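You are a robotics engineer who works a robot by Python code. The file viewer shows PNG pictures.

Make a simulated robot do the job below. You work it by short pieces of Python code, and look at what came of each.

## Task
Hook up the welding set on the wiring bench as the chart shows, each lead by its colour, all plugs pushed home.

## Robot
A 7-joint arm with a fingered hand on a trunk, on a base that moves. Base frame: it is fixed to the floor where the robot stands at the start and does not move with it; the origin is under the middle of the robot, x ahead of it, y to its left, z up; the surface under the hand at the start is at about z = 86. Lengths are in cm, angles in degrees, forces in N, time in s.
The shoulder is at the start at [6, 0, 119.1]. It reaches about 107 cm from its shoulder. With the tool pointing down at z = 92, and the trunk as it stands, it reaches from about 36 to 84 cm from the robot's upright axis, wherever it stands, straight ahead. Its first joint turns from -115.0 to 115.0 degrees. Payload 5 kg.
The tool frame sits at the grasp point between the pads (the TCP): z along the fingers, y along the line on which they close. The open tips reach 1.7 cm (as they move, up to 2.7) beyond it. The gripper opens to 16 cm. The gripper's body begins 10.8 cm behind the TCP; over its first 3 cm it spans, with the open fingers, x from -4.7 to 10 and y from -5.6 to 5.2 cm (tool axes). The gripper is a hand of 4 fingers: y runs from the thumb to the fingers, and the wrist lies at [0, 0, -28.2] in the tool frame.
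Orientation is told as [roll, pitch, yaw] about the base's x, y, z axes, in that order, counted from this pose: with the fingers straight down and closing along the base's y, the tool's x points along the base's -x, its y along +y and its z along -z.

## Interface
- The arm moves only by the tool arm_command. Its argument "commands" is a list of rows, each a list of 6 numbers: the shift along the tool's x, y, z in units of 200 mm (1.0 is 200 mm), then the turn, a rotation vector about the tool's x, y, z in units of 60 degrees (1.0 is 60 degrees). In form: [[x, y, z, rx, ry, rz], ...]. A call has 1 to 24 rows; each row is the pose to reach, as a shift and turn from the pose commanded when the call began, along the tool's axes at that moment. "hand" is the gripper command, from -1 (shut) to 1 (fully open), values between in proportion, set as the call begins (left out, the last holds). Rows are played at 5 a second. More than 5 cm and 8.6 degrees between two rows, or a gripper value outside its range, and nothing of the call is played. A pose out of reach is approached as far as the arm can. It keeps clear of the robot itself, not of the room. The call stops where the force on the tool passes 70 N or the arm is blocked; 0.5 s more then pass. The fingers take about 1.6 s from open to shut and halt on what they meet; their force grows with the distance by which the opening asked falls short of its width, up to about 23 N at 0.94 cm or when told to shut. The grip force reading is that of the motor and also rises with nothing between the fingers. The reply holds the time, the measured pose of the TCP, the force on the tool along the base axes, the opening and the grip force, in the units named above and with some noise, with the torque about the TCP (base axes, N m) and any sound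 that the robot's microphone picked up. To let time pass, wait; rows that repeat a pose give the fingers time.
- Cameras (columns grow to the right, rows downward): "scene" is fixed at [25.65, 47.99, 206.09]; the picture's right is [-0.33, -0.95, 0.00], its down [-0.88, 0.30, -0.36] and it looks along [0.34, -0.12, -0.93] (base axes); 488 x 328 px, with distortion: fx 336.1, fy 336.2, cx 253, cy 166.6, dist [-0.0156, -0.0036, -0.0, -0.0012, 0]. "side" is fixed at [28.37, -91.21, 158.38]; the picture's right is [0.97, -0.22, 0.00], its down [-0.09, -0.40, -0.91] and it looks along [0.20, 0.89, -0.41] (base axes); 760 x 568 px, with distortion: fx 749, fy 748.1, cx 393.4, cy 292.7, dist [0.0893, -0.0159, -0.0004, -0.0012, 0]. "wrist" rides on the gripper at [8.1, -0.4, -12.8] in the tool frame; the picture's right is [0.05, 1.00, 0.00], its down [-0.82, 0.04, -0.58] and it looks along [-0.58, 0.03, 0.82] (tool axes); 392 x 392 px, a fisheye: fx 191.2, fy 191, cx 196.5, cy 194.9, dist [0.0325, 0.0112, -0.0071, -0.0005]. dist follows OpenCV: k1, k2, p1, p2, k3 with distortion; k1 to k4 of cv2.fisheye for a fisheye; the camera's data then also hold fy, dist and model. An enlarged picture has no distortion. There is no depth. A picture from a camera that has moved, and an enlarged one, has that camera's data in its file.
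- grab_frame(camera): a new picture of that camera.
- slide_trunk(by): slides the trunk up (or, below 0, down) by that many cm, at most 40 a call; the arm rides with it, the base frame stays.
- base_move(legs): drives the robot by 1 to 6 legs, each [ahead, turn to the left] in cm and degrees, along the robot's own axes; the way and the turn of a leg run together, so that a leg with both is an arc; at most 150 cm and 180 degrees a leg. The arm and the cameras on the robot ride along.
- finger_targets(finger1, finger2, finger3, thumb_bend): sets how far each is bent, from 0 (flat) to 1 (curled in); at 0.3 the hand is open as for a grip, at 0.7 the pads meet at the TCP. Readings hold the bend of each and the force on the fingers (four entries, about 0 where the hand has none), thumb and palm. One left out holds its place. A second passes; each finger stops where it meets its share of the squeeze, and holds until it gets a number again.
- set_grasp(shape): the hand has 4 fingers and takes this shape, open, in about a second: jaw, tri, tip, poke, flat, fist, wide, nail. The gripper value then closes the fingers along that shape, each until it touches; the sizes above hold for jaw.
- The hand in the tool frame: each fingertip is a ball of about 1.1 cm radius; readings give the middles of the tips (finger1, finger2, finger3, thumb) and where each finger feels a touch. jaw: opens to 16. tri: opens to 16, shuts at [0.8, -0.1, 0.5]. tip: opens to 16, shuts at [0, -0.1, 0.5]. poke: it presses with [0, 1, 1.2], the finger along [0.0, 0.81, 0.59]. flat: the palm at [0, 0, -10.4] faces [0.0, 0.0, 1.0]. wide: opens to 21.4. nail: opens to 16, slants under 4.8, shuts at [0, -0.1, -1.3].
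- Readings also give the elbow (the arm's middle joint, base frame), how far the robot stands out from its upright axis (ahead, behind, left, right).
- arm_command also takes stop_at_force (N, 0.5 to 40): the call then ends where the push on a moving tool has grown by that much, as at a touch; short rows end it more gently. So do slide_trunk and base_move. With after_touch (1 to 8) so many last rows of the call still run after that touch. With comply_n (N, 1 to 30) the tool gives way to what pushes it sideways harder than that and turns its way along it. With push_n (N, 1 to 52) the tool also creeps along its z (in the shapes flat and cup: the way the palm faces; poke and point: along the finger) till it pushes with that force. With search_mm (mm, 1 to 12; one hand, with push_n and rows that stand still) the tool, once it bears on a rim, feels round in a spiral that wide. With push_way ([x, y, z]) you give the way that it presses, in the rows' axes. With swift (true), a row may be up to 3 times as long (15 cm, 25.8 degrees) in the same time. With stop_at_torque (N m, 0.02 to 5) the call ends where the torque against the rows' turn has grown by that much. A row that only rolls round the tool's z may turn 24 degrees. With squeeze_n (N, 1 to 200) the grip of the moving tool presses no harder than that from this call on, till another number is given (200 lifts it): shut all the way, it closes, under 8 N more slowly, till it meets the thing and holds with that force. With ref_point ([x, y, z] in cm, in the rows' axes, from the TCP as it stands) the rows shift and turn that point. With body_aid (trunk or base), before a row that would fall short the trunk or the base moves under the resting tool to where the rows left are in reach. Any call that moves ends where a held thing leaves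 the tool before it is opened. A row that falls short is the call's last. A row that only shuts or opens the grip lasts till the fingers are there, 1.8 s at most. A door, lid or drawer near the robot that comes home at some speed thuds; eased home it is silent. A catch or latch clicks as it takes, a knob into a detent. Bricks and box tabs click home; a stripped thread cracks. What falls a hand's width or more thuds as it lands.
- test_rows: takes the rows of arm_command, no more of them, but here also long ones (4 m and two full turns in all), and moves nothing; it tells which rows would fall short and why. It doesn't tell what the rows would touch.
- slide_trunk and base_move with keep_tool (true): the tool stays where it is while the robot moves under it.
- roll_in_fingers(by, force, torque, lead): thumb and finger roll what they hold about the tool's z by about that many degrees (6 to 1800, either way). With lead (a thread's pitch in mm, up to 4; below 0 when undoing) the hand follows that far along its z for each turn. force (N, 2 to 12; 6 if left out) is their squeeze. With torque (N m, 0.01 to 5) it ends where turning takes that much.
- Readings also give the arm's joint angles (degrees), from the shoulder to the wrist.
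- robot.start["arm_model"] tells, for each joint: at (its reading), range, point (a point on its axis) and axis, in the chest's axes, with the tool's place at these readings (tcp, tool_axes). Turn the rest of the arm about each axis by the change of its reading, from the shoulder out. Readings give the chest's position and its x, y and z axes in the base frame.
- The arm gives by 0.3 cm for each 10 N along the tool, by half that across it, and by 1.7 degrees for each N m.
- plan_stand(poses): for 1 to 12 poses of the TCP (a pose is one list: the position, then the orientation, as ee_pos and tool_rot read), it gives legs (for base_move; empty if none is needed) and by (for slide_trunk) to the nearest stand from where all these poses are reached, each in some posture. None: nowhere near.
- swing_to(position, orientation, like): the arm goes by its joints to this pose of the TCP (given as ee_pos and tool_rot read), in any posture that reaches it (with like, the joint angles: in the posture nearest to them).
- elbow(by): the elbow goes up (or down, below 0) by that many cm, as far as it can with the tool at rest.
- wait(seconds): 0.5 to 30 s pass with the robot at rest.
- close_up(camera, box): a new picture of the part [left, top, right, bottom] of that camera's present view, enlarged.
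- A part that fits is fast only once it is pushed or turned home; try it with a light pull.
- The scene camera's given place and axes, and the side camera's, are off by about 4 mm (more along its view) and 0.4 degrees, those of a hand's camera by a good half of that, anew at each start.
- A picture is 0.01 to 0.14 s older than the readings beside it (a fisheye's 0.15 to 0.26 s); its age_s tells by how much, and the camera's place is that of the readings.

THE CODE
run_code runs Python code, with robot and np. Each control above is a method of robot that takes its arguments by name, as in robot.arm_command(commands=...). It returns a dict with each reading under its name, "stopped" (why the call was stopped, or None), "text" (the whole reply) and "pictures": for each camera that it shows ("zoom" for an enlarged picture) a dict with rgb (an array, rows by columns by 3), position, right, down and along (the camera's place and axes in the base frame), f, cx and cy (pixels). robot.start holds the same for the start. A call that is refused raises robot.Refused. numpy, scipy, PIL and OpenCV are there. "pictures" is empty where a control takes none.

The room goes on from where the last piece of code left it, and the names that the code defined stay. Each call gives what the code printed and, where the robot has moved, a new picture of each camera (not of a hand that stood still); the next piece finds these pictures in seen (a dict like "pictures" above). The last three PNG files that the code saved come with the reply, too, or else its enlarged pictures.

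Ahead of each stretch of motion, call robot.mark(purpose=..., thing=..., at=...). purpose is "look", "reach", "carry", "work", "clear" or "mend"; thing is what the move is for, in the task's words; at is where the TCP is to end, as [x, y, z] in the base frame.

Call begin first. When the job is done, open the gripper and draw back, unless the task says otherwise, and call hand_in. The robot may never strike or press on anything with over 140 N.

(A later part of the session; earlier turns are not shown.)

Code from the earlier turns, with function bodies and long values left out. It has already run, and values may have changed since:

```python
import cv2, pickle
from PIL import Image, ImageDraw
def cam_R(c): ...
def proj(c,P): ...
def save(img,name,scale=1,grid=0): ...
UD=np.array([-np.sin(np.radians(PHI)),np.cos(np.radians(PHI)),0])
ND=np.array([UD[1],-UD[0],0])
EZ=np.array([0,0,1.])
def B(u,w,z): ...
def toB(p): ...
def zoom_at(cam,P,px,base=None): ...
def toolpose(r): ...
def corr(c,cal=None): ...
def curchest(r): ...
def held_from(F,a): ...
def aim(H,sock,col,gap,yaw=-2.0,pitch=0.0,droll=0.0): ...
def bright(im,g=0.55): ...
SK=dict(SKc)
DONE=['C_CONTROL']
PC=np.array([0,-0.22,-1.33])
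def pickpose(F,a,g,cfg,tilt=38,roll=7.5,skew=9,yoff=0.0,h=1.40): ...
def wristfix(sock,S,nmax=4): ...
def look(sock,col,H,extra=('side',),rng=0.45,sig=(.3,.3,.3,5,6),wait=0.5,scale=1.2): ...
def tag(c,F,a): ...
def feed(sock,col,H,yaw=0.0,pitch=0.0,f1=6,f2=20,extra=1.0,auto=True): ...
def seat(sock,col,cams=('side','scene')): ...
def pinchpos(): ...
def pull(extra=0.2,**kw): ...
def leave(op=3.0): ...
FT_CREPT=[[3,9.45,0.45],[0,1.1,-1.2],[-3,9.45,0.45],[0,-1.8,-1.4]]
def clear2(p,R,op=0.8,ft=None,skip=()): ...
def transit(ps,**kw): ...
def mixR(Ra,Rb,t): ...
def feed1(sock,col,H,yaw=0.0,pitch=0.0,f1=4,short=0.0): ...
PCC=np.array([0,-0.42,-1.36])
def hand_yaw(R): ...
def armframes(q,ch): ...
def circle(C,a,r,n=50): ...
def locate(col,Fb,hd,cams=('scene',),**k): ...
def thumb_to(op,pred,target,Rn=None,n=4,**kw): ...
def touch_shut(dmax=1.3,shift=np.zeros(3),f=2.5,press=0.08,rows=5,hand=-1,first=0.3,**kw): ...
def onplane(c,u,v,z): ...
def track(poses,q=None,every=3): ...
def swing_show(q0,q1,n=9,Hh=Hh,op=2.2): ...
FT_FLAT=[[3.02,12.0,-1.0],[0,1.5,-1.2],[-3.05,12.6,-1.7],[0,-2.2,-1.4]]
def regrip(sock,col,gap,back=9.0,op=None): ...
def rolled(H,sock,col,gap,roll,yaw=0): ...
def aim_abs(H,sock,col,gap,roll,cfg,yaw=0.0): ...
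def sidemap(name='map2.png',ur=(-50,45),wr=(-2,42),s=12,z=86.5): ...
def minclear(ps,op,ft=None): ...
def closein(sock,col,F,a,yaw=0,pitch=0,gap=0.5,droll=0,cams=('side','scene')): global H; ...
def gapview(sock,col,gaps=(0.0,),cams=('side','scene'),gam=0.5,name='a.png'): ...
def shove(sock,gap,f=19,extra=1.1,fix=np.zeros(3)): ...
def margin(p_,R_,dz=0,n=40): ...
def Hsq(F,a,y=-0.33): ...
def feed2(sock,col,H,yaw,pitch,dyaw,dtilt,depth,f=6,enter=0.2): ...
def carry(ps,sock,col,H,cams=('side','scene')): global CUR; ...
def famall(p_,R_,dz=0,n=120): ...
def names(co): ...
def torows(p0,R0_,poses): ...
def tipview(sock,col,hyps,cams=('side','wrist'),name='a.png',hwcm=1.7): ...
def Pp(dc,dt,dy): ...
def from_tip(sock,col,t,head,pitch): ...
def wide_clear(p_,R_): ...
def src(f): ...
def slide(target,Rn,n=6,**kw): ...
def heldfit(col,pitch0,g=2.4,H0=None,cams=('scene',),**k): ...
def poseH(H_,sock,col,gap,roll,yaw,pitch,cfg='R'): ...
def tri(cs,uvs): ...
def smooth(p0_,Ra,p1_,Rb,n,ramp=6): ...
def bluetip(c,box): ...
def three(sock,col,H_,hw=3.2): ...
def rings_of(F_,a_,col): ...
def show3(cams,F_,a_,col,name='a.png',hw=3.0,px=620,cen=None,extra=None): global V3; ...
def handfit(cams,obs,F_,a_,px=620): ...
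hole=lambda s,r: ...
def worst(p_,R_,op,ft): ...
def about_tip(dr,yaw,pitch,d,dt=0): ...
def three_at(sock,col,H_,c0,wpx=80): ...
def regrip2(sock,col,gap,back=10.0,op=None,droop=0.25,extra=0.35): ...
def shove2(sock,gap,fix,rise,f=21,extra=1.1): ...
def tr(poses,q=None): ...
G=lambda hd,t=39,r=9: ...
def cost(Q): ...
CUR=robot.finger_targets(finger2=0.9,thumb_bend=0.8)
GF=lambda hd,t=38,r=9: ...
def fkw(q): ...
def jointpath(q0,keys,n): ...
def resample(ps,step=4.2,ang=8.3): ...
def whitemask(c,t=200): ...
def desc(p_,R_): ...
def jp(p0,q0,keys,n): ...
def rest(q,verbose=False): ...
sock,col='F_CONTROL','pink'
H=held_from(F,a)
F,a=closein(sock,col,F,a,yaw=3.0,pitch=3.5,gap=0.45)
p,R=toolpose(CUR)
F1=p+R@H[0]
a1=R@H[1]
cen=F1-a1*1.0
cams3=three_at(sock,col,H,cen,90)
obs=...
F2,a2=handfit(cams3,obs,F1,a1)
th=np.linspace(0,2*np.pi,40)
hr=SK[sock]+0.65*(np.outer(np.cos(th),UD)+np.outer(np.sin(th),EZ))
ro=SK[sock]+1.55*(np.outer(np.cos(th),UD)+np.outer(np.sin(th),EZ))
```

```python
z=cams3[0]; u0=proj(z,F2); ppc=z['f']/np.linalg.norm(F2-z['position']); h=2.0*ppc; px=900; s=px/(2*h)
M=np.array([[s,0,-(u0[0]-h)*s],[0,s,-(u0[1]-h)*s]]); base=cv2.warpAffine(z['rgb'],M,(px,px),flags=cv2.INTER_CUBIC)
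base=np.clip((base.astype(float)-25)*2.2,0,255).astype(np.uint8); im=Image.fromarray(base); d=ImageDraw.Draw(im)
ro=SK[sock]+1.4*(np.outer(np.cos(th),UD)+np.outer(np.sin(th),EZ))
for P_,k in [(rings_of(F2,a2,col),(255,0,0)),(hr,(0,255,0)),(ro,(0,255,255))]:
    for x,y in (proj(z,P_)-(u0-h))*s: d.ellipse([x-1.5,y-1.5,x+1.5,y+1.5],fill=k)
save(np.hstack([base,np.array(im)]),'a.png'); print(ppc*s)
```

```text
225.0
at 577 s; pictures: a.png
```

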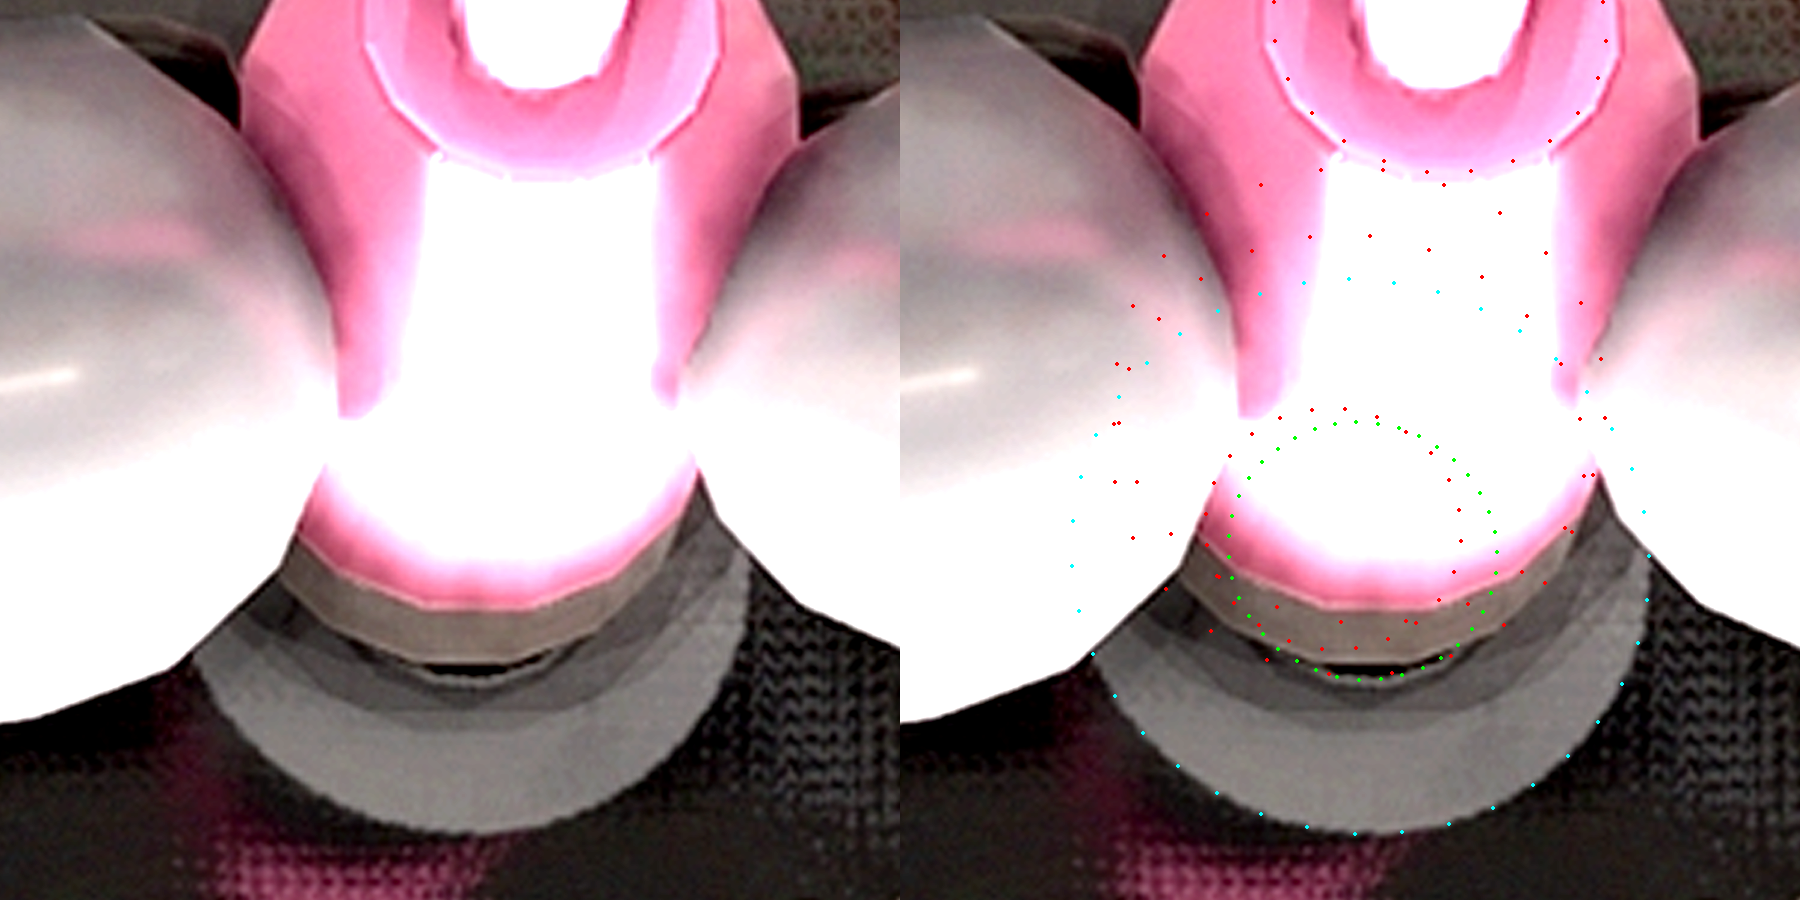

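```python
F,a=F2+UD*0.05,a2
H=held_from(F,a); print(H)
ph,Rh=aim(H,sock,col,-0.5,yaw=1.5,pitch=2.2); print(clear2(ph,Rh,1.35,CUR['fingertips']),round(hand_yaw(Rh),1))
print(feed(sock,col,H,1.5,2.2,f1=7,auto=False)); print(CUR['fingertips'])
p,R=toolpose(CUR); cen=SK[sock]-ND*1.5
cams3=three_at(sock,col,H,cen,90); show3(cams3,p+R@H[0],R@H[1],col,cen=cen,hw=3.4)
```

```text
(array([-2.05, -0.33,  0.89]), array([-0.85, -0.06,  0.53]))
{'table': 10.78, 'panel': 0.6, 'plug': (2.0, 'F_WIN'), 'cord': (1.8, 'F_WIN')} 5.3
t 579.0 stop None | B [-9.93  1.9  97.82] rot [14.3, -34.0, 5.3] F [-3.7, -2.3, -0.1] M [-0.02, -0.03, -0.09] w 13.28 g 10.7 q [  43   40   29   95   11   24 -134]
    ['touch: [-, [0.33, 0.78, -0.21], -, [0.06, -1.17, -0.22]]', "joints allow a turn about the tool's z of: [350.0, -90.0]"]
left to home 0.1 [0.0, 9.6, 0.1, 0.0, 10.6, 0.0]
(False, np.float64(0.09997695712659589))
[[3.02, 12.4, -1.52], [0.03, 1.47, -1.1], [-2.96, 11.57, -0.67], [0.08, -2.08, -1.39]]
Traceback (most recent call last):
  File "code310", line 6, in <module>
    cams3=three_at(sock,col,H,cen,90); show3(cams3,p+R@H[0],R@H[1],col,cen=cen,hw=3.4)
  File "code231", line 5, in three_at
    cal=wristfix(sock,Sp)
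  File "code63", line 33, in wristfix
    cw=CUR['pictures']['wrist']; near=sorted([k for k in SK if k not in DONE],key=lambda k:np.linalg.norm(SK[k]-SK[sock]))[:nmax]; O=[]
       ~~~~~~~~~~~~~~~^^^^^^^^^
KeyError: 'wrist'
at 579 s; pictures: scene, wrist, side
```

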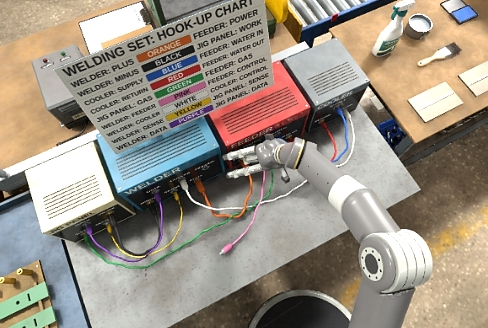

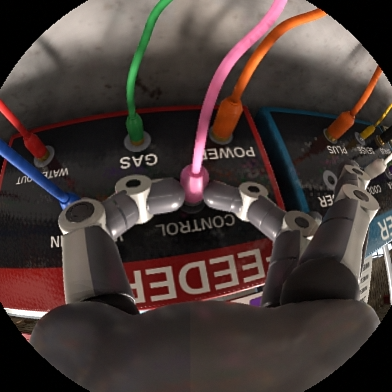

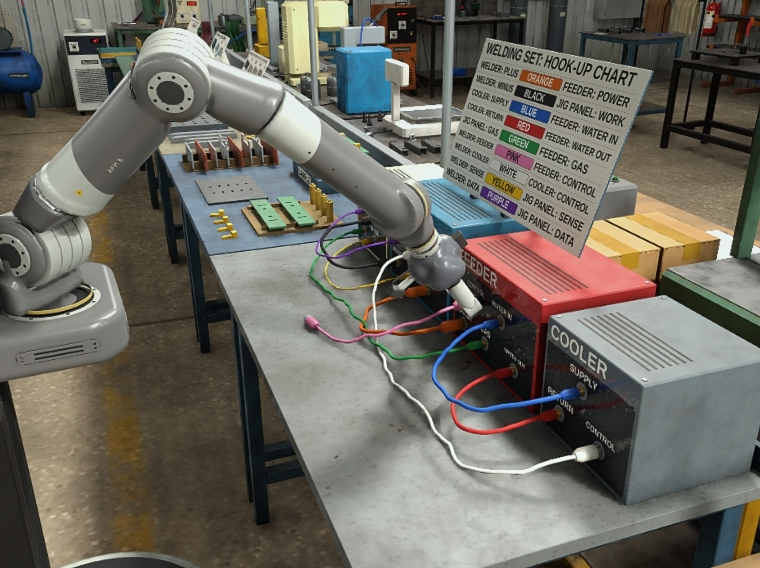

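```python
CUR['pictures']={'wrist':seen['wrist']}
F0=SK[sock]-ND*0.5
cams3=three_at(sock,col,held_from(F0,ND),cen,90); show3(cams3,F0,ND,col,cen=cen,hw=3.4)
```

```text
rings [('F_CONTROL', 20), ('W_FEEDER', 21)] fix [ 0.03  0.08 -0.07 -0.1   0.17  0.14] rms 0.005
at 579 s; pictures: a.png
```

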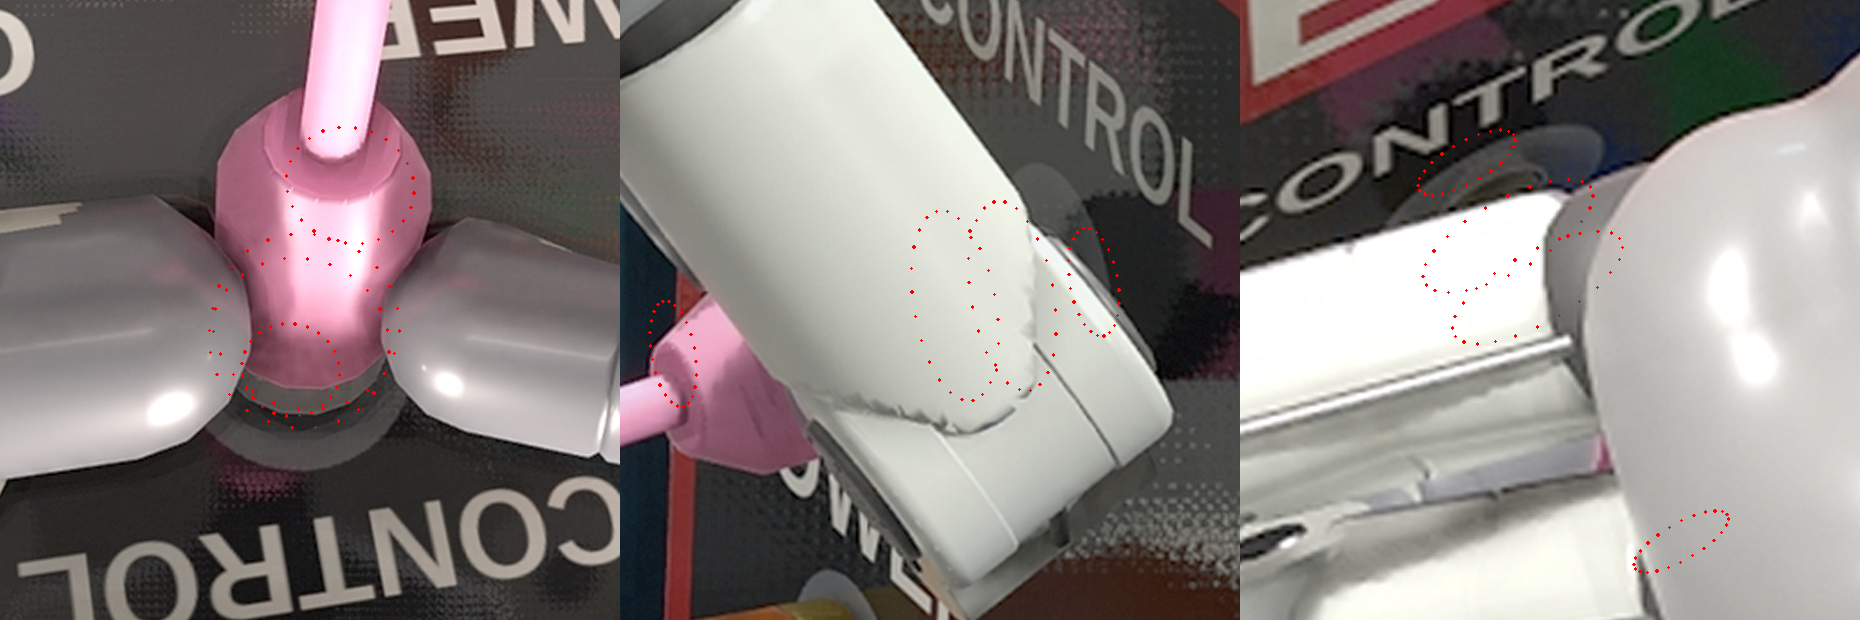

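```python
regrip2(sock,col,0.5,back=10,op=3.2,droop=0.33,extra=0.33)
cen=SK[sock]-ND*2.5
cams3=three_at(sock,col,held_from(F0,ND),cen,90); p,R=toolpose(CUR); ft=np.array(CUR['fingertips'])@R.T+p
show3(cams3,F0,ND,col,cen=cen,hw=3.4,extra=[(np.array([p+R@PCC]),(0,255,0))]); print(CUR['fingertips'])
```

```text
way {'table': 9.68, 'panel': 1.27, 'plug': (1.5, 'F_WIN'), 'cord': (1.0, 'F_WIN')} home {'table': 9.73, 'panel': 0.69, 'plug': (1.7, 'F_WIN'), 'cord': (1.7, 'F_WIN')} 10.0
t 581.6 stop None | B [-9.13  2.8  96.56] rot [14.0, -35.1, 10.3] F [0.5, -0.6, -0.2] M [0.0, 0.03, 0.0] w 3.22 g 0.1 q [  47   42   33   97   10   24 -140]
    ["joints allow a turn about the tool's z of: [360.0, -80.0]"]
pinch - axis [ 0.12  3.91 -0.57] wanted w 4.18
rings [('F_CONTROL', 31), ('W_FEEDER', 38)] fix [ 0.02  0.13  0.05 -0.16 -0.06  0.02] rms 0.008
Traceback (most recent call last):
  File "code312", line 4, in <module>
    show3(cams3,F0,ND,col,cen=cen,hw=3.4,extra=[(np.array([p+R@PCC]),(0,255,0))]); print(CUR['fingertips'])
    ~~~~~^^^^^^^^^^^^^^^^^^^^^^^^^^^^^^^^^^^^^^^^^^^^^^^^^^^^^^^^^^^^^^^^^^^^^^^^
  File "code222", line 9, in show3
    for x,y in (proj(z,P_)-(u-h))*s: d.ellipse([x-1.2,y-1.2,x+1.2,y+1.2],fill=k)
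        ^^^
TypeError: cannot unpack non-iterable numpy.float64 object
at 582 s; pictures: scene, wrist, side, 1877_zoom.png, 1878_zoom.png, 1879_zoom.png
```

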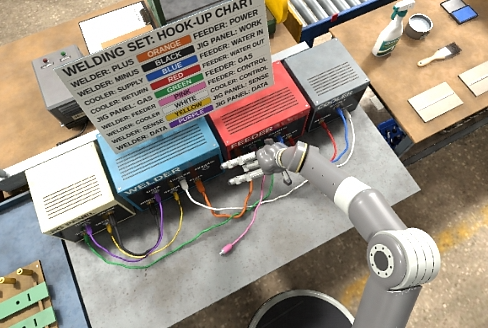

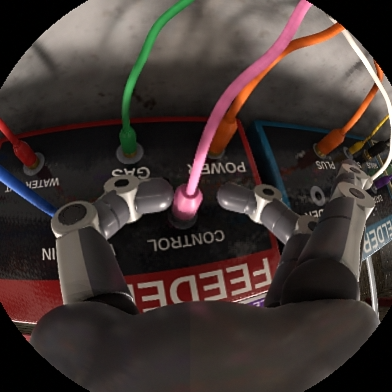

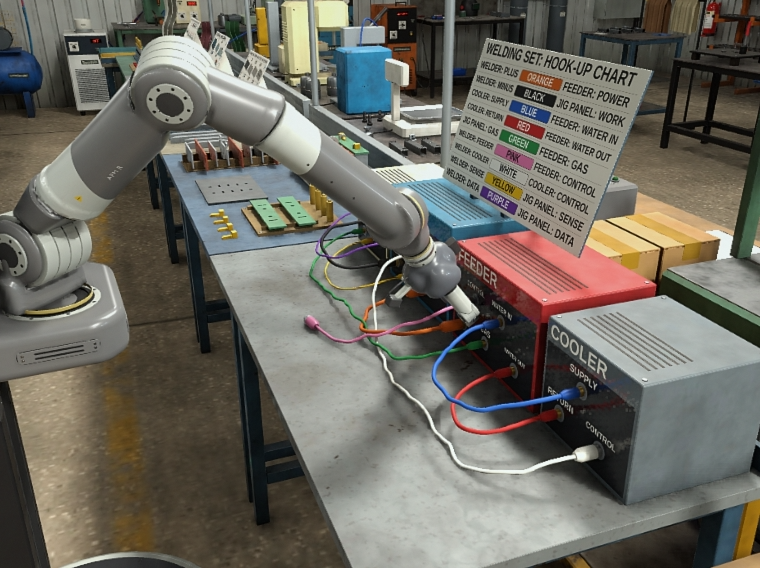

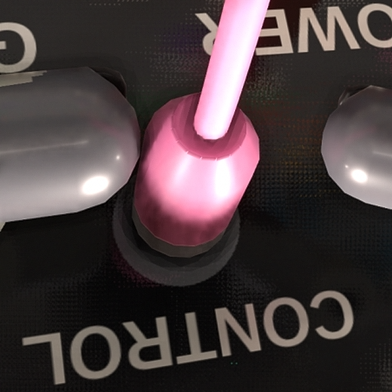

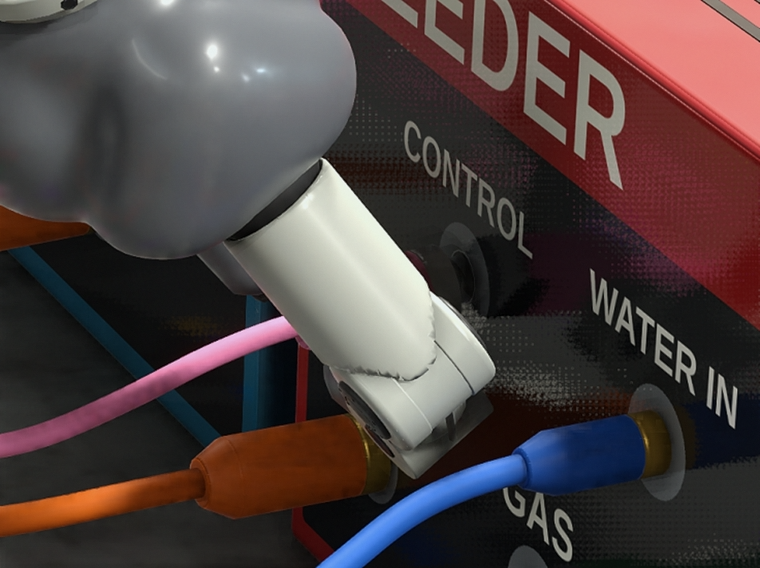

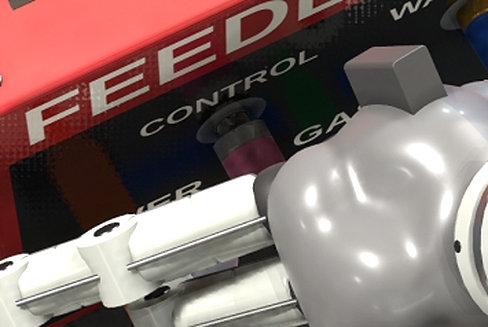

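```python
pc=p+R@PCC
show3(cams3,F0,ND,col,cen=cen,hw=3.4,extra=[(np.array([pc,pc+R[:,1]*0.5,pc-R[:,1]*0.5]),(0,255,0))]); print(CUR['fingertips'],PCC,PC); print(toB(p),toB(CUR['ee_pos']))
```

```text
[[3.04, 12.47, -1.46], [0.04, 2.65, -1.21], [-3.04, 12.39, -1.52], [0.03, -2.93, -1.4]] [ 0.   -0.42 -1.36] [ 0.   -0.22 -1.33]
[-9.12  2.83 96.44] [-9.12  2.83 96.44]
at 582 s; pictures: a.png
```

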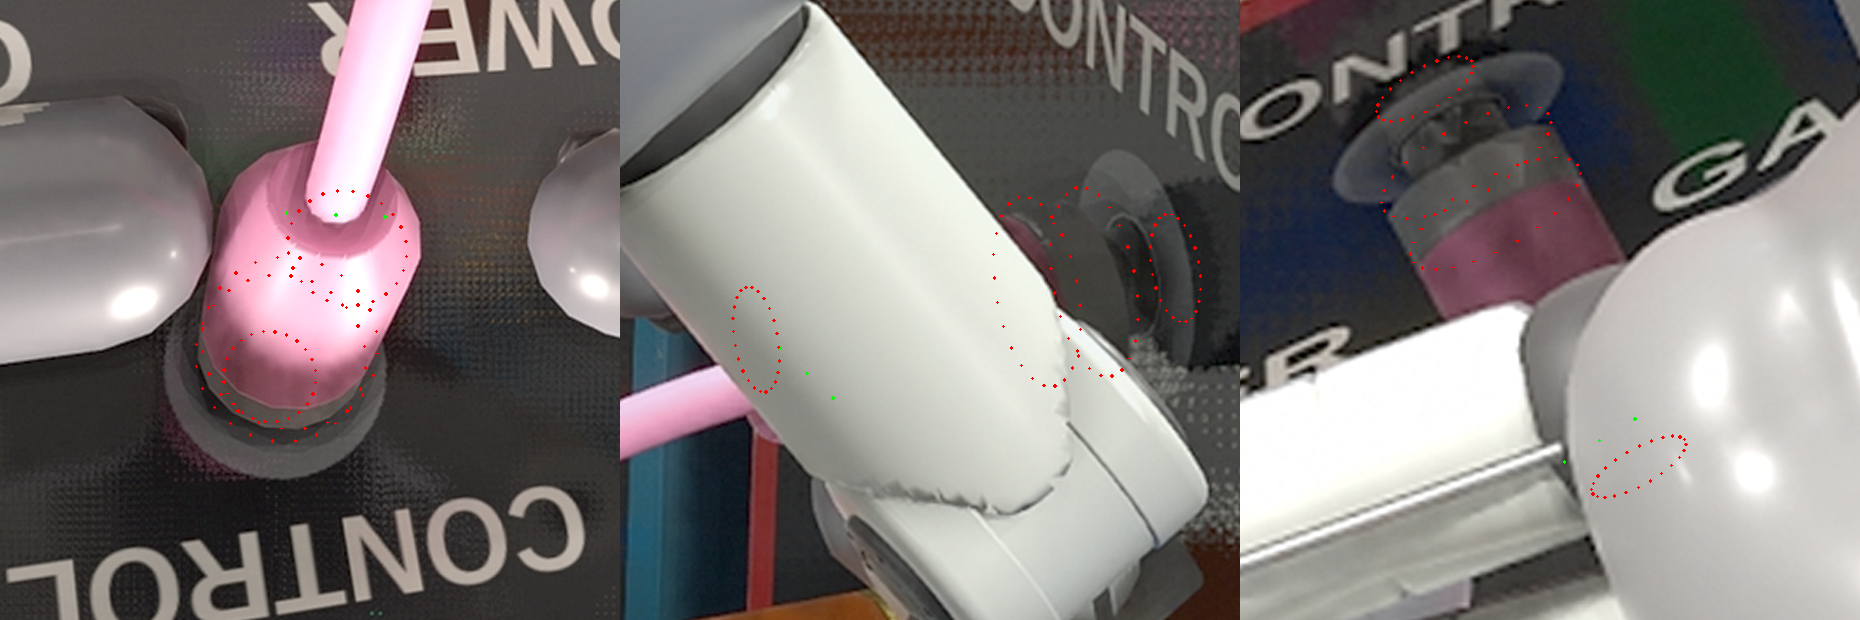

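```python
robot.mark(purpose='work',thing='push pink plug home in FEEDER CONTROL',at=(p+ND*0.3).tolist())
sn=shove2(sock,0.55,-UD*0.15-ND*0.33+EZ*0.13,EZ*0.32,f=23,extra=1.25); print('snap',sn, CUR['text'][-300:])
```

```text
t 585.3 stop stopped in row 15: the force on the tool changed by as much as was asked; the commanded pose now lies on the row's line, as far along as the tool got | B [-9.32  2.42 97.01] rot [14.2, -35.2, 10.1] F [-7.4, -1.3, 1.1] M [0.01, -0.05, -0.1] w 1.06 g 23.3 q [  47   42   33   96   10   25 -139]
    ['touch: [-, [-0.19, 0.47, -1.25], -, [-0.3, -1.4, -1.12]]', "joints allow a turn about the tool's z of: [360.0, -80.0]", 'heard: snap', "stopped in row 15: the force on the tool changed by as much as was asked; the commanded pose now lies on the row's line, as far along as the tool got"]
went [-0.2  -0.4   0.57] [0.0, 22.3, 0.1, 0.0, 22.1, 0.0] [[3.03, 9.55, 0.47], [0.02, 1.15, -1.31], [-3.04, 9.5, 0.4], [0.02, -2.37, -1.49]]
snap True 34.5, 34.5]
chest position: [-6.76, 33.42, 115.09]
chest axes: [[0.9808, 0.1948, 0.0006], [-0.1948, 0.9808, 0.0], [-0.0006, -0.0001, 1.0]]
heard: snap
stopped in row 15: the force on the tool changed by as much as was asked; the commanded pose now lies on the row's line, as far along as the tool got
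at 585 s; pictures: scene, wrist, side
```

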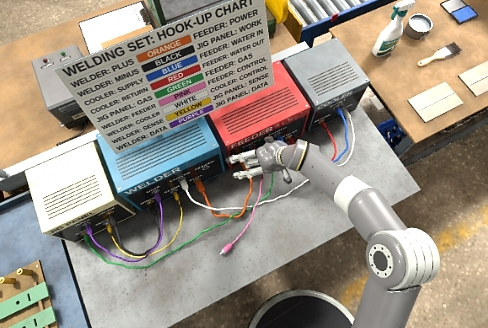

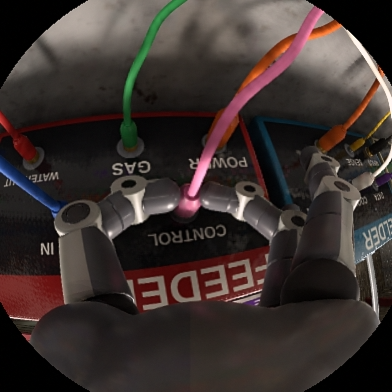

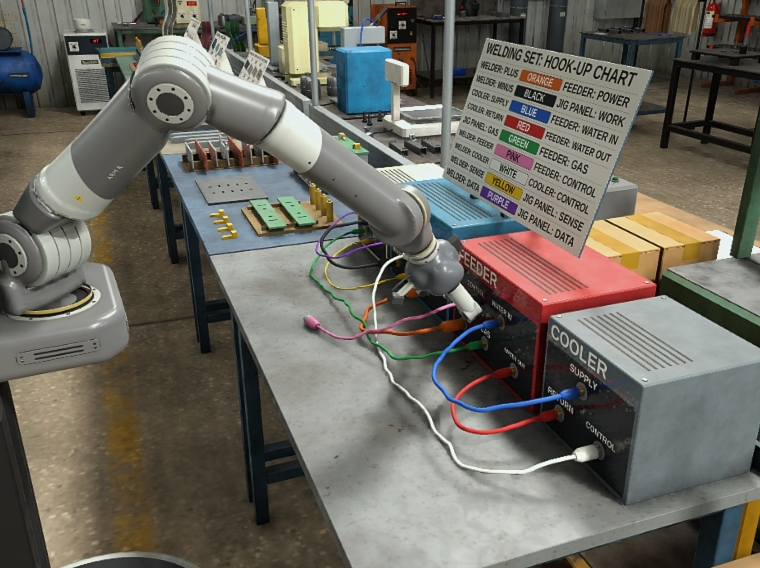

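```python
robot.mark(purpose='work',thing='light pull on pink plug in FEEDER CONTROL',at=(toolpose(CUR)[0]-ND*0.5).tolist())
pull(0.3)
gapview(sock,col,(0.0,))
Fp,ap=locate('pink',(15.3,25.8),90,('scene','side'))
```

```text
t 586.2 stop None | B [-9.34  2.56 97.05] rot [14.0, -35.2, 10.3] F [6.1, 1.1, 0.1] M [-0.01, 0.07, 0.0] w 0.91 g 22.6 q [  47   42   33   96   10   25 -139]
    ['mean force: [5.9, 0.66, -0.24]', 'touch: [-, [-0.14, 0.36, -1.16], -, [-0.28, -1.48, -1.08]]', "joints allow a turn about the tool's z of: [360.0, -80.0]"]
pull: went [-0.02  0.13  0.04] [0.0, 16.9, 0.0, 0.0, 18.8, 0.0] [0.27, 0.74, 0.26, 0.54]
pink face B [15.39 26.27 87.05] head 104.4 pitch -0.2 sd [0.01 0.01 0.01 0.26 0.38] n [60, 57] {}
at 586 s; pictures: scene, wrist, side, a.png, fit.png
```

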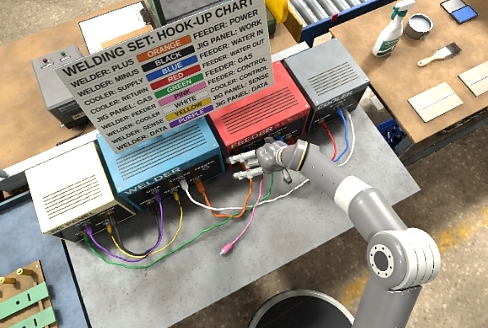

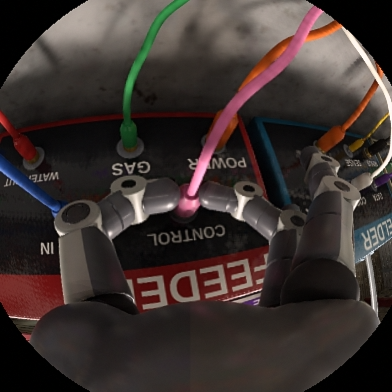

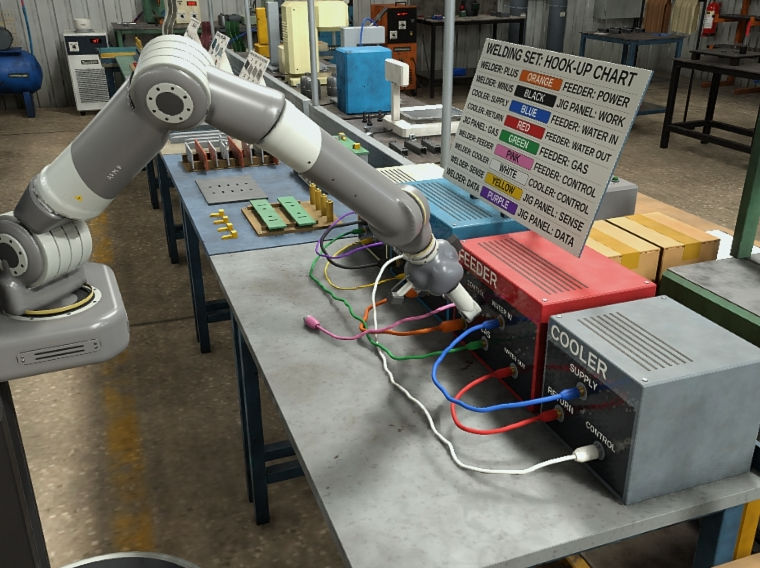

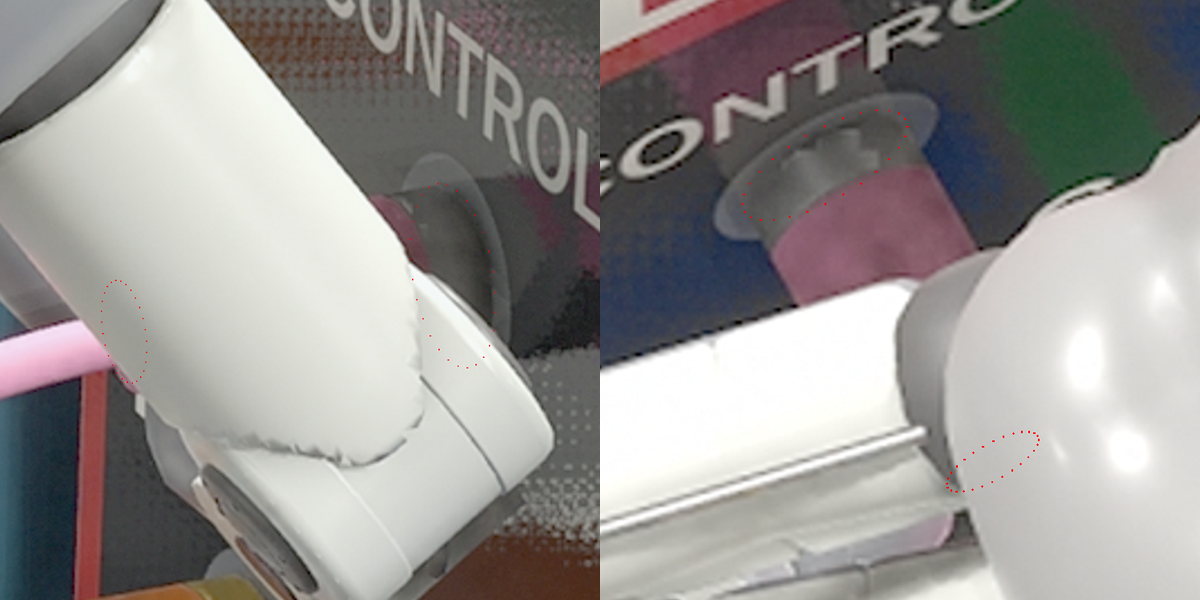

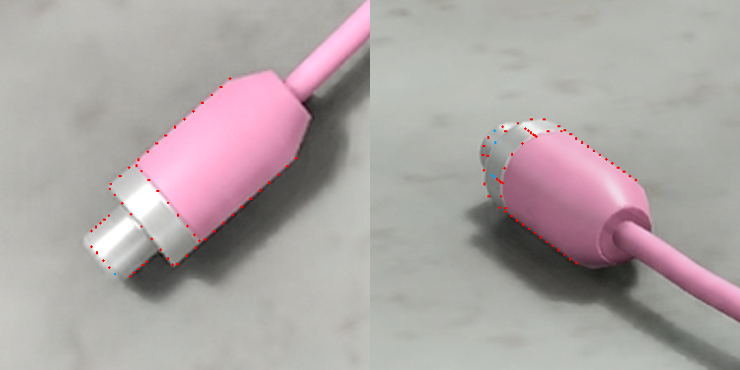

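```python
DONE.append('F_CONTROL'); np.set_printoptions(precision=1,suppress=True,linewidth=170)
ch=curchest(CUR)
for cfg in ('R','F'):
    pk=pickpose(Fp,ap,2.8,cfg,37,9.5,skew=0); print(cfg,toB(pk[0]),toB(pk[0]+pk[1]@np.array([0,0,-28.2]))); famall(*pk)
    Hk=(pk[1].T@(Fp+EZ*0.0-pk[0]),pk[1].T@ap); Hk=(np.array([Hk[0][0],-0.27,Hk[0][2]]),np.array([Hk[1][0],0,Hk[1][2]])/np.hypot(Hk[1][0],Hk[1][2])); print(Hk)
    for roll in (5,10,18,26,32,38,46):
        ph,Rh=aim_abs(Hk,'W_FEEDER','pink',-0.5,roll,cfg,3.0 if cfg=='R' else -3); print('  ',roll,clear2(ph,Rh,1.35,FT_FLAT),clear2(ph,Rh,1.35,FT_CREPT)['plug'])
    famall(*aim_abs(Hk,'W_FEEDER','pink',-0.5,26 if cfg=='R' else 10,cfg,3.0 if cfg=='R' else -3))
print({k:toB(SK[k]) for k in SK if k.startswith('W_')})
```

```text
R [13.4 26.2 86.7] [ -2.2  18.3 108.9]
   [-80, 103, 22, 162, 40] [-49, 103, 36, 103, 86] [-26, 103, 29, 84, 101] [-14, 103, 24, 78, 109] [3, 103, 15, 70, 119] [14, 103, 8, 67, 126] [36, 103, -11, 62, 144] [58, 103, -40, 65, 165]
   [-75, 103, -33, -145, -10] [-24, 103, -103, -84, -30] [-15, 103, -111, -78, -28] [0, 103, -123, -72, -23] [20, 103, -141, -65, -14] [41, 103, -163, -62, 2] [70, 103, 162, -73, 36] [99, 103, 143, -111, 72]
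(array([-1.8, -0.3,  0.9]), array([-0.8,  0. ,  0.6]))
   5 {'table': 10.55, 'panel': 0.63, 'plug': (2.1, 'W_COOLER'), 'cord': (0.4, 'W_COOLER')} (-0.2, 'W_COOLER')
   10 {'table': 10.98, 'panel': 0.61, 'plug': (2.2, 'W_COOLER'), 'cord': (1.0, 'W_COOLER')} (0.2, 'W_COOLER')
   18 {'table': 10.37, 'panel': 0.57, 'plug': (2.6, 'W_COOLER'), 'cord': (2.1, 'W_COOLER')} (0.1, 'W_COOLER')
   26 {'table': 9.77, 'panel': 0.52, 'plug': (3.5, 'W_COOLER'), 'cord': (3.3, 'W_COOLER')} (0.7, 'W_COOLER')
   32 {'table': 9.33, 'panel': 0.48, 'plug': (4.2, 'W_COOLER'), 'cord': (4.2, 'W_COOLER')} (1.5, 'W_COOLER')
   38 {'table': 8.91, 'panel': 0.8, 'plug': (5.0, 'W_COOLER'), 'cord': (5.2, 'W_COOLER')} (2.3, 'W_COOLER')
   46 {'table': 8.37, 'panel': 1.54, 'plug': (5.1, 'F_POWER'), 'cord': (5.6, 'F_POWER')} (3.5, 'W_COOLER')
   [-11, 104, 77, 36, -171] [8, 104, 70, 26, -166] [24, 104, 59, 18, -156] [30, 104, 51, 15, -149] [41, 104, 22, 10, -122] [47, 104, -9, 9, -94] [55, 104, -46, 12, -62] [92, 104, -114, 56, -49]
   [-49, 104, -63, -60, 36] [-23, 104, -78, -43, 29] [-6, 104, -87, -33, 27] [20, 104, -107, -20, 31] [40, 104, -148, -11, 59] [53, 104, 148, -11, 117] [61, 104, 125, -16, 138] [96, 104, 94, -63, 162]
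F [13.5 25.4 86.7] [ -3.8  24.8 108.9]
   [-43, 115, 53, 86, -108] [-25, 115, 48, 72, -99] [-4, 115, 41, 59, -88] [9, 115, 35, 52, -80] [20, 115, 27, 47, -72] [28, 115, 20, 44, -65] [49, 115, -10, 39, -38] [67, 115, -49, 46, -10]
   [-55, 115, -64, -101, 127] [-24, 115, -93, -71, 121] [-11, 115, -103, -62, 122] [2, 115, -112, -56, 125] [10, 115, -119, -52, 128] [18, 115, -126, -48, 131] [30, 115, -139, -43, 139] [85, 115, 132, -72, -137]
(array([ 1.8, -0.3,  0.9]), array([0.8, 0. , 0.6]))
   5 {'table': 11.13, 'panel': 0.21, 'plug': (1.6, 'W_COOLER'), 'cord': (2.1, 'W_COOLER')} (1.6, 'W_COOLER')
   10 {'table': 10.98, 'panel': 0.19, 'plug': (1.2, 'W_COOLER'), 'cord': (1.5, 'W_COOLER')} (1.2, 'W_COOLER')
   18 {'table': 10.37, 'panel': 0.15, 'plug': (0.7, 'W_COOLER'), 'cord': (0.5, 'W_COOLER')} (0.7, 'W_COOLER')
   26 {'table': 9.77, 'panel': 0.1, 'plug': (0.3, 'W_COOLER'), 'cord': (-0.6, 'W_COOLER')} (0.3, 'W_COOLER')
   32 {'table': 9.33, 'panel': 0.06, 'plug': (0.2, 'W_COOLER'), 'cord': (-1.2, 'W_COOLER')} (0.2, 'W_COOLER')
   38 {'table': 8.91, 'panel': 0.06, 'plug': (0.3, 'W_COOLER'), 'cord': (-0.8, 'W_COOLER')} (0.3, 'W_COOLER')
   46 {'table': 8.37, 'panel': 0.63, 'plug': (0.9, 'W_COOLER'), 'cord': (-0.9, 'W_COOLER')} (0.9, 'W_COOLER')
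   [-85, 103, 82, 56, 27] [-47, 103, 44, 16, 59] [-38, 103, 20, 12, 80] [-29, 103, -10, 11, 108] [-23, 103, -30, 13, 124] [-3, 103, -64, 19, 149] [26, 103, -89, 34, 157] [62, 103, -115, 60, 149]
   [-97, 103, -53, -74, -114] [-46, 103, -131, -15, -111] [-37, 103, -157, -12, -91] [-24, 103, 160, -12, -52] [-4, 103, 126, -19, -22] [1, 103, 122, -22, -18] [31, 103, 106, -37, -4] [72, 103, 94, -72, 3]
{'W_MINUS': array([30.6, -0.5, 91. ]), 'W_SENSE': array([21.6, -0.4, 91. ]), 'W_PLUS': array([12.5, -0.4, 91. ]), 'W_FEEDER': array([ 8. , -0.4, 98. ]), 'W_COOLER': array([17. , -0.4, 98. ]), 'W_DATA': array([26.6, -0.5, 98. ])}
at 586 s; pictures: none, as the robot has not moved
```

```python
cs=corr(zoom_at('scene',B(10,12,92),110)); cd=corr(zoom_at('side',B(10,12,92),170))
def grid_im(c,name,sc):
    im=Image.fromarray(bright(c['rgb'],0.8)).resize((c['rgb'].shape[1]*sc,c['rgb'].shape[0]*sc),Image.LANCZOS); im.save(name)
grid_im(cs,'a.png',3); grid_im(cd,'b.png',2)
```

```text
at 586 s; pictures: a.png, b.png
```

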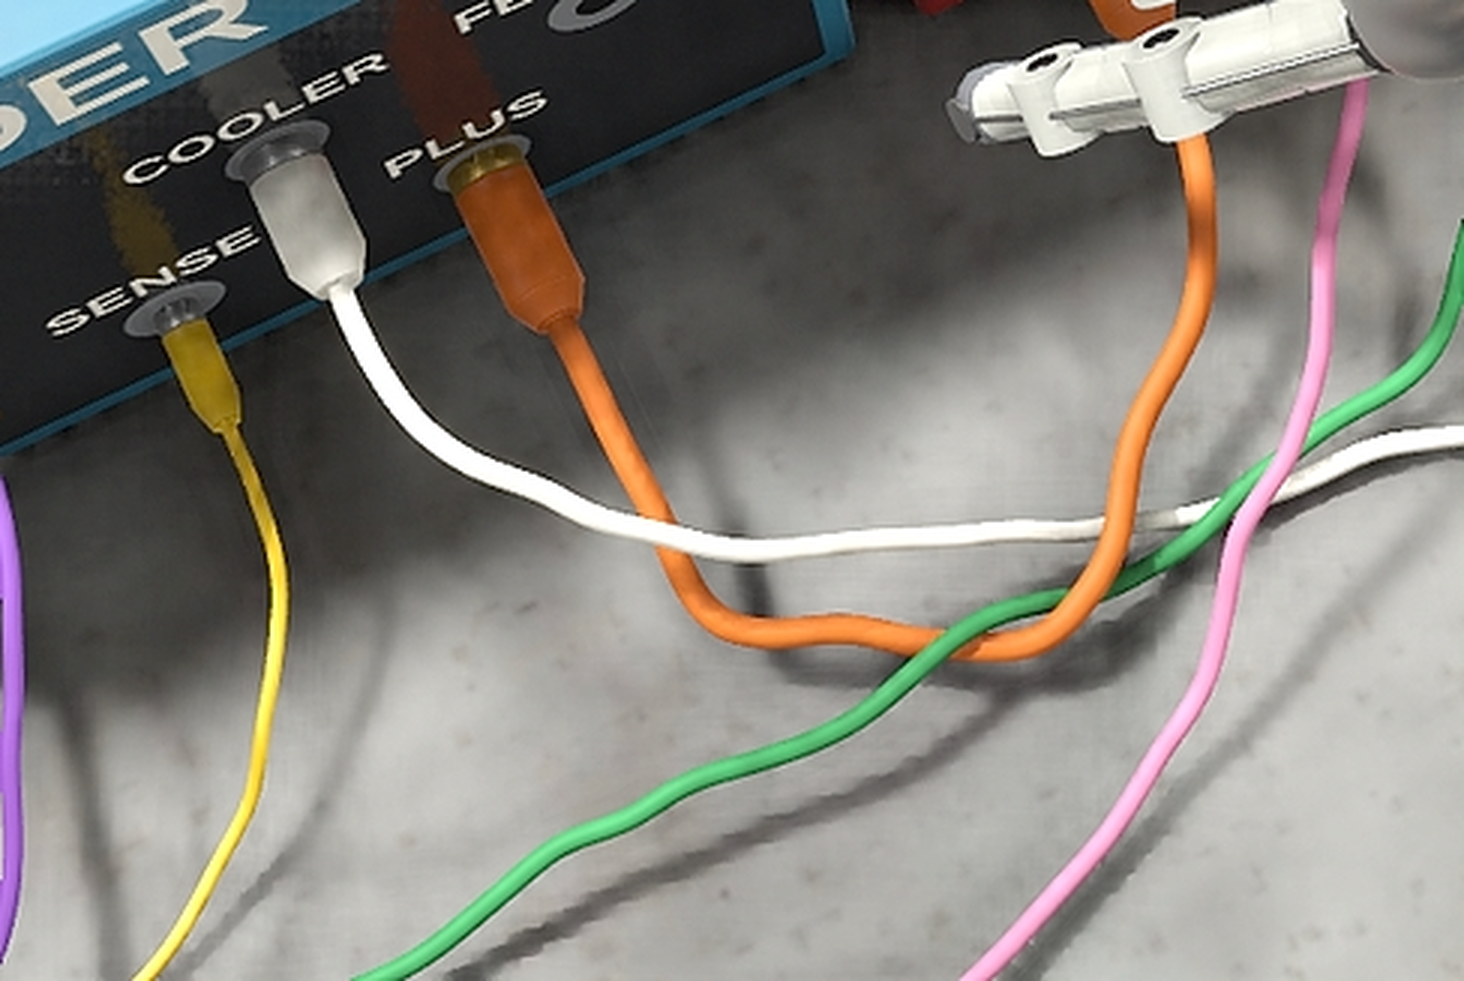

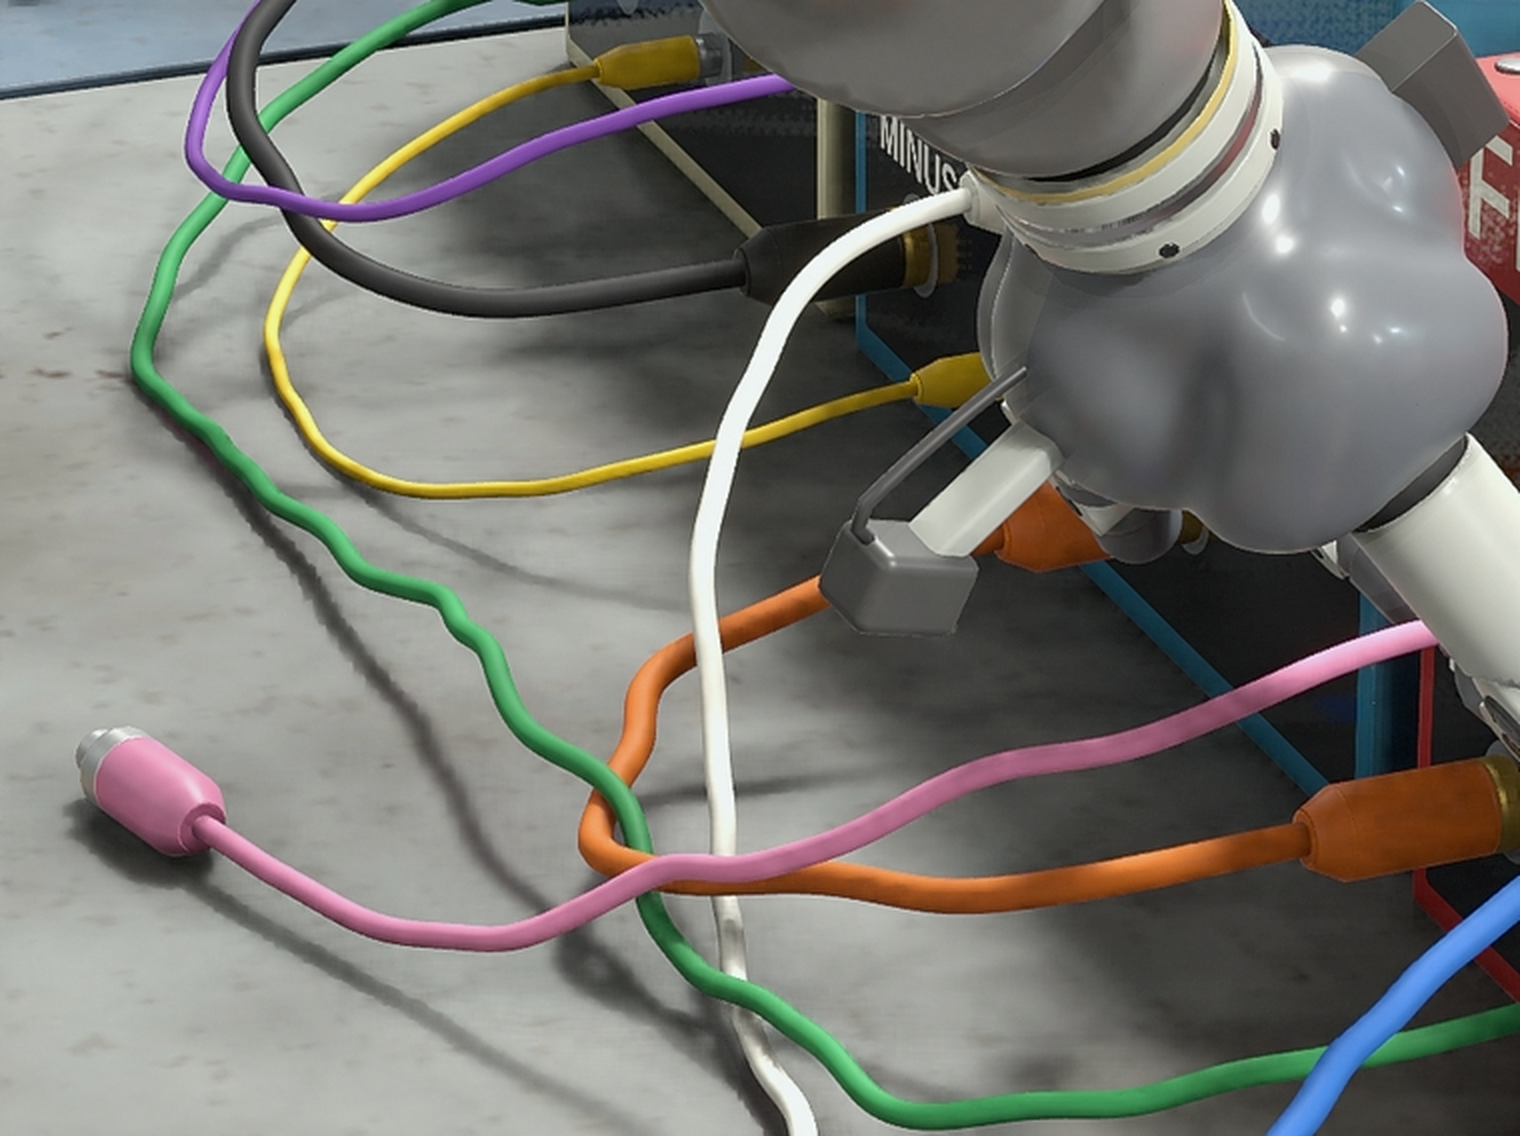

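```python
def rays(c,uv):
    uv=np.array(uv,float); d=np.c_[(uv[:,0]-c['cx'])/c['f'],(uv[:,1]-c['cy'])/c['f'],np.ones(len(uv))]@cam_R(c); return d/np.linalg.norm(d,axis=1)[:,None]
def dens(P,n=300):
    P=np.array(P,float); s=np.r_[0,np.cumsum(np.linalg.norm(np.diff(P,axis=0),axis=1))]; t=np.linspace(0,s[-1],n); return np.c_[np.interp(t,s,P[:,0]),np.interp(t,s,P[:,1])]
def tri(sc,sd,zg):
    D=dens(np.array(sd)/2-0.25); out=[]
    for d,z0 in zip(rays(cs,np.array(sc)/3-0.33),zg):
        zs=np.arange(86.3,99,0.05); P=cs['position']+d[None]*((zs-cs['position'][2])/d[2])[:,None]; e=np.linalg.norm(proj(cd,P)[:,None]-D[None],axis=2).min(1)
        i=np.argmin(e+0.6*np.abs(zs-z0)); out.append(P[i]); print('  ',toB(P[i]),round(e[i],1),end='')
    print(); return np.array(out)
Wc=tri([(340,290),(372,362),(430,440),(530,487),(620,525),(760,550),(900,535),(1080,530)],[(965,200),(880,228),(805,285),(745,400),(705,540),(710,680),(720,830),(730,960)],[98,98,97,96,95,93,91,88])
Oc=tri([(560,325),(620,440),(680,570),(720,622),(830,628),(930,642),(1010,648),(1090,595)],[(1000,540),(820,595),(720,635),(655,672),(637,740),(600,810),(598,850),(680,882),(820,880)],[91,90.5,90,89.5,89.5,89,89,89])
Gc=tri([(390,972),(560,845),(690,782),(850,720),(980,620),(1110,592)],[(145,370),(205,430),(270,500),(360,570),(440,595),(480,645),(525,730),(615,785),(645,860),(660,930),(700,975)],[88.5,89,89.3,89.5,90,88.5])
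```

```text
[17.1  3.7 97.8] 0.4   [17.1  5.7 97.4] 0.4   [16.7  7.9 96.4] 0.7   [15.   9.8 95.2] 0.5   [13.3 11.3 93.7] 0.4   [10.4 13.  91.5] 0.2   [ 6.9 14.2 91. ] 0.2   [ 2.4 15.5 88. ] 0.1
   [12.5  4.6 90.6] 0.4   [12.4  8.1 90.2] 0.5   [12.5 11.9 89.4] 0.6   [12.1 13.5 88.9] 0.3   [ 9.6 15.  88.7] 0.1   [ 7.4 16.5 88.4] 0.4   [ 5.5 17.5 87.9] 0.8   [ 3.  17.4 88.6] 0.2
   [23.8 17.6 87.3] 0.4   [18.4 16.9 88.5] 0.3   [14.6 16.9 88.1] 0.2   [10.2 17.5 88.7] 0.4   [ 5.9 16.5 88.1] 0.3   [ 2.7 18.1 91. ] 0.4
at 586 s; pictures: none, as the robot has not moved
```

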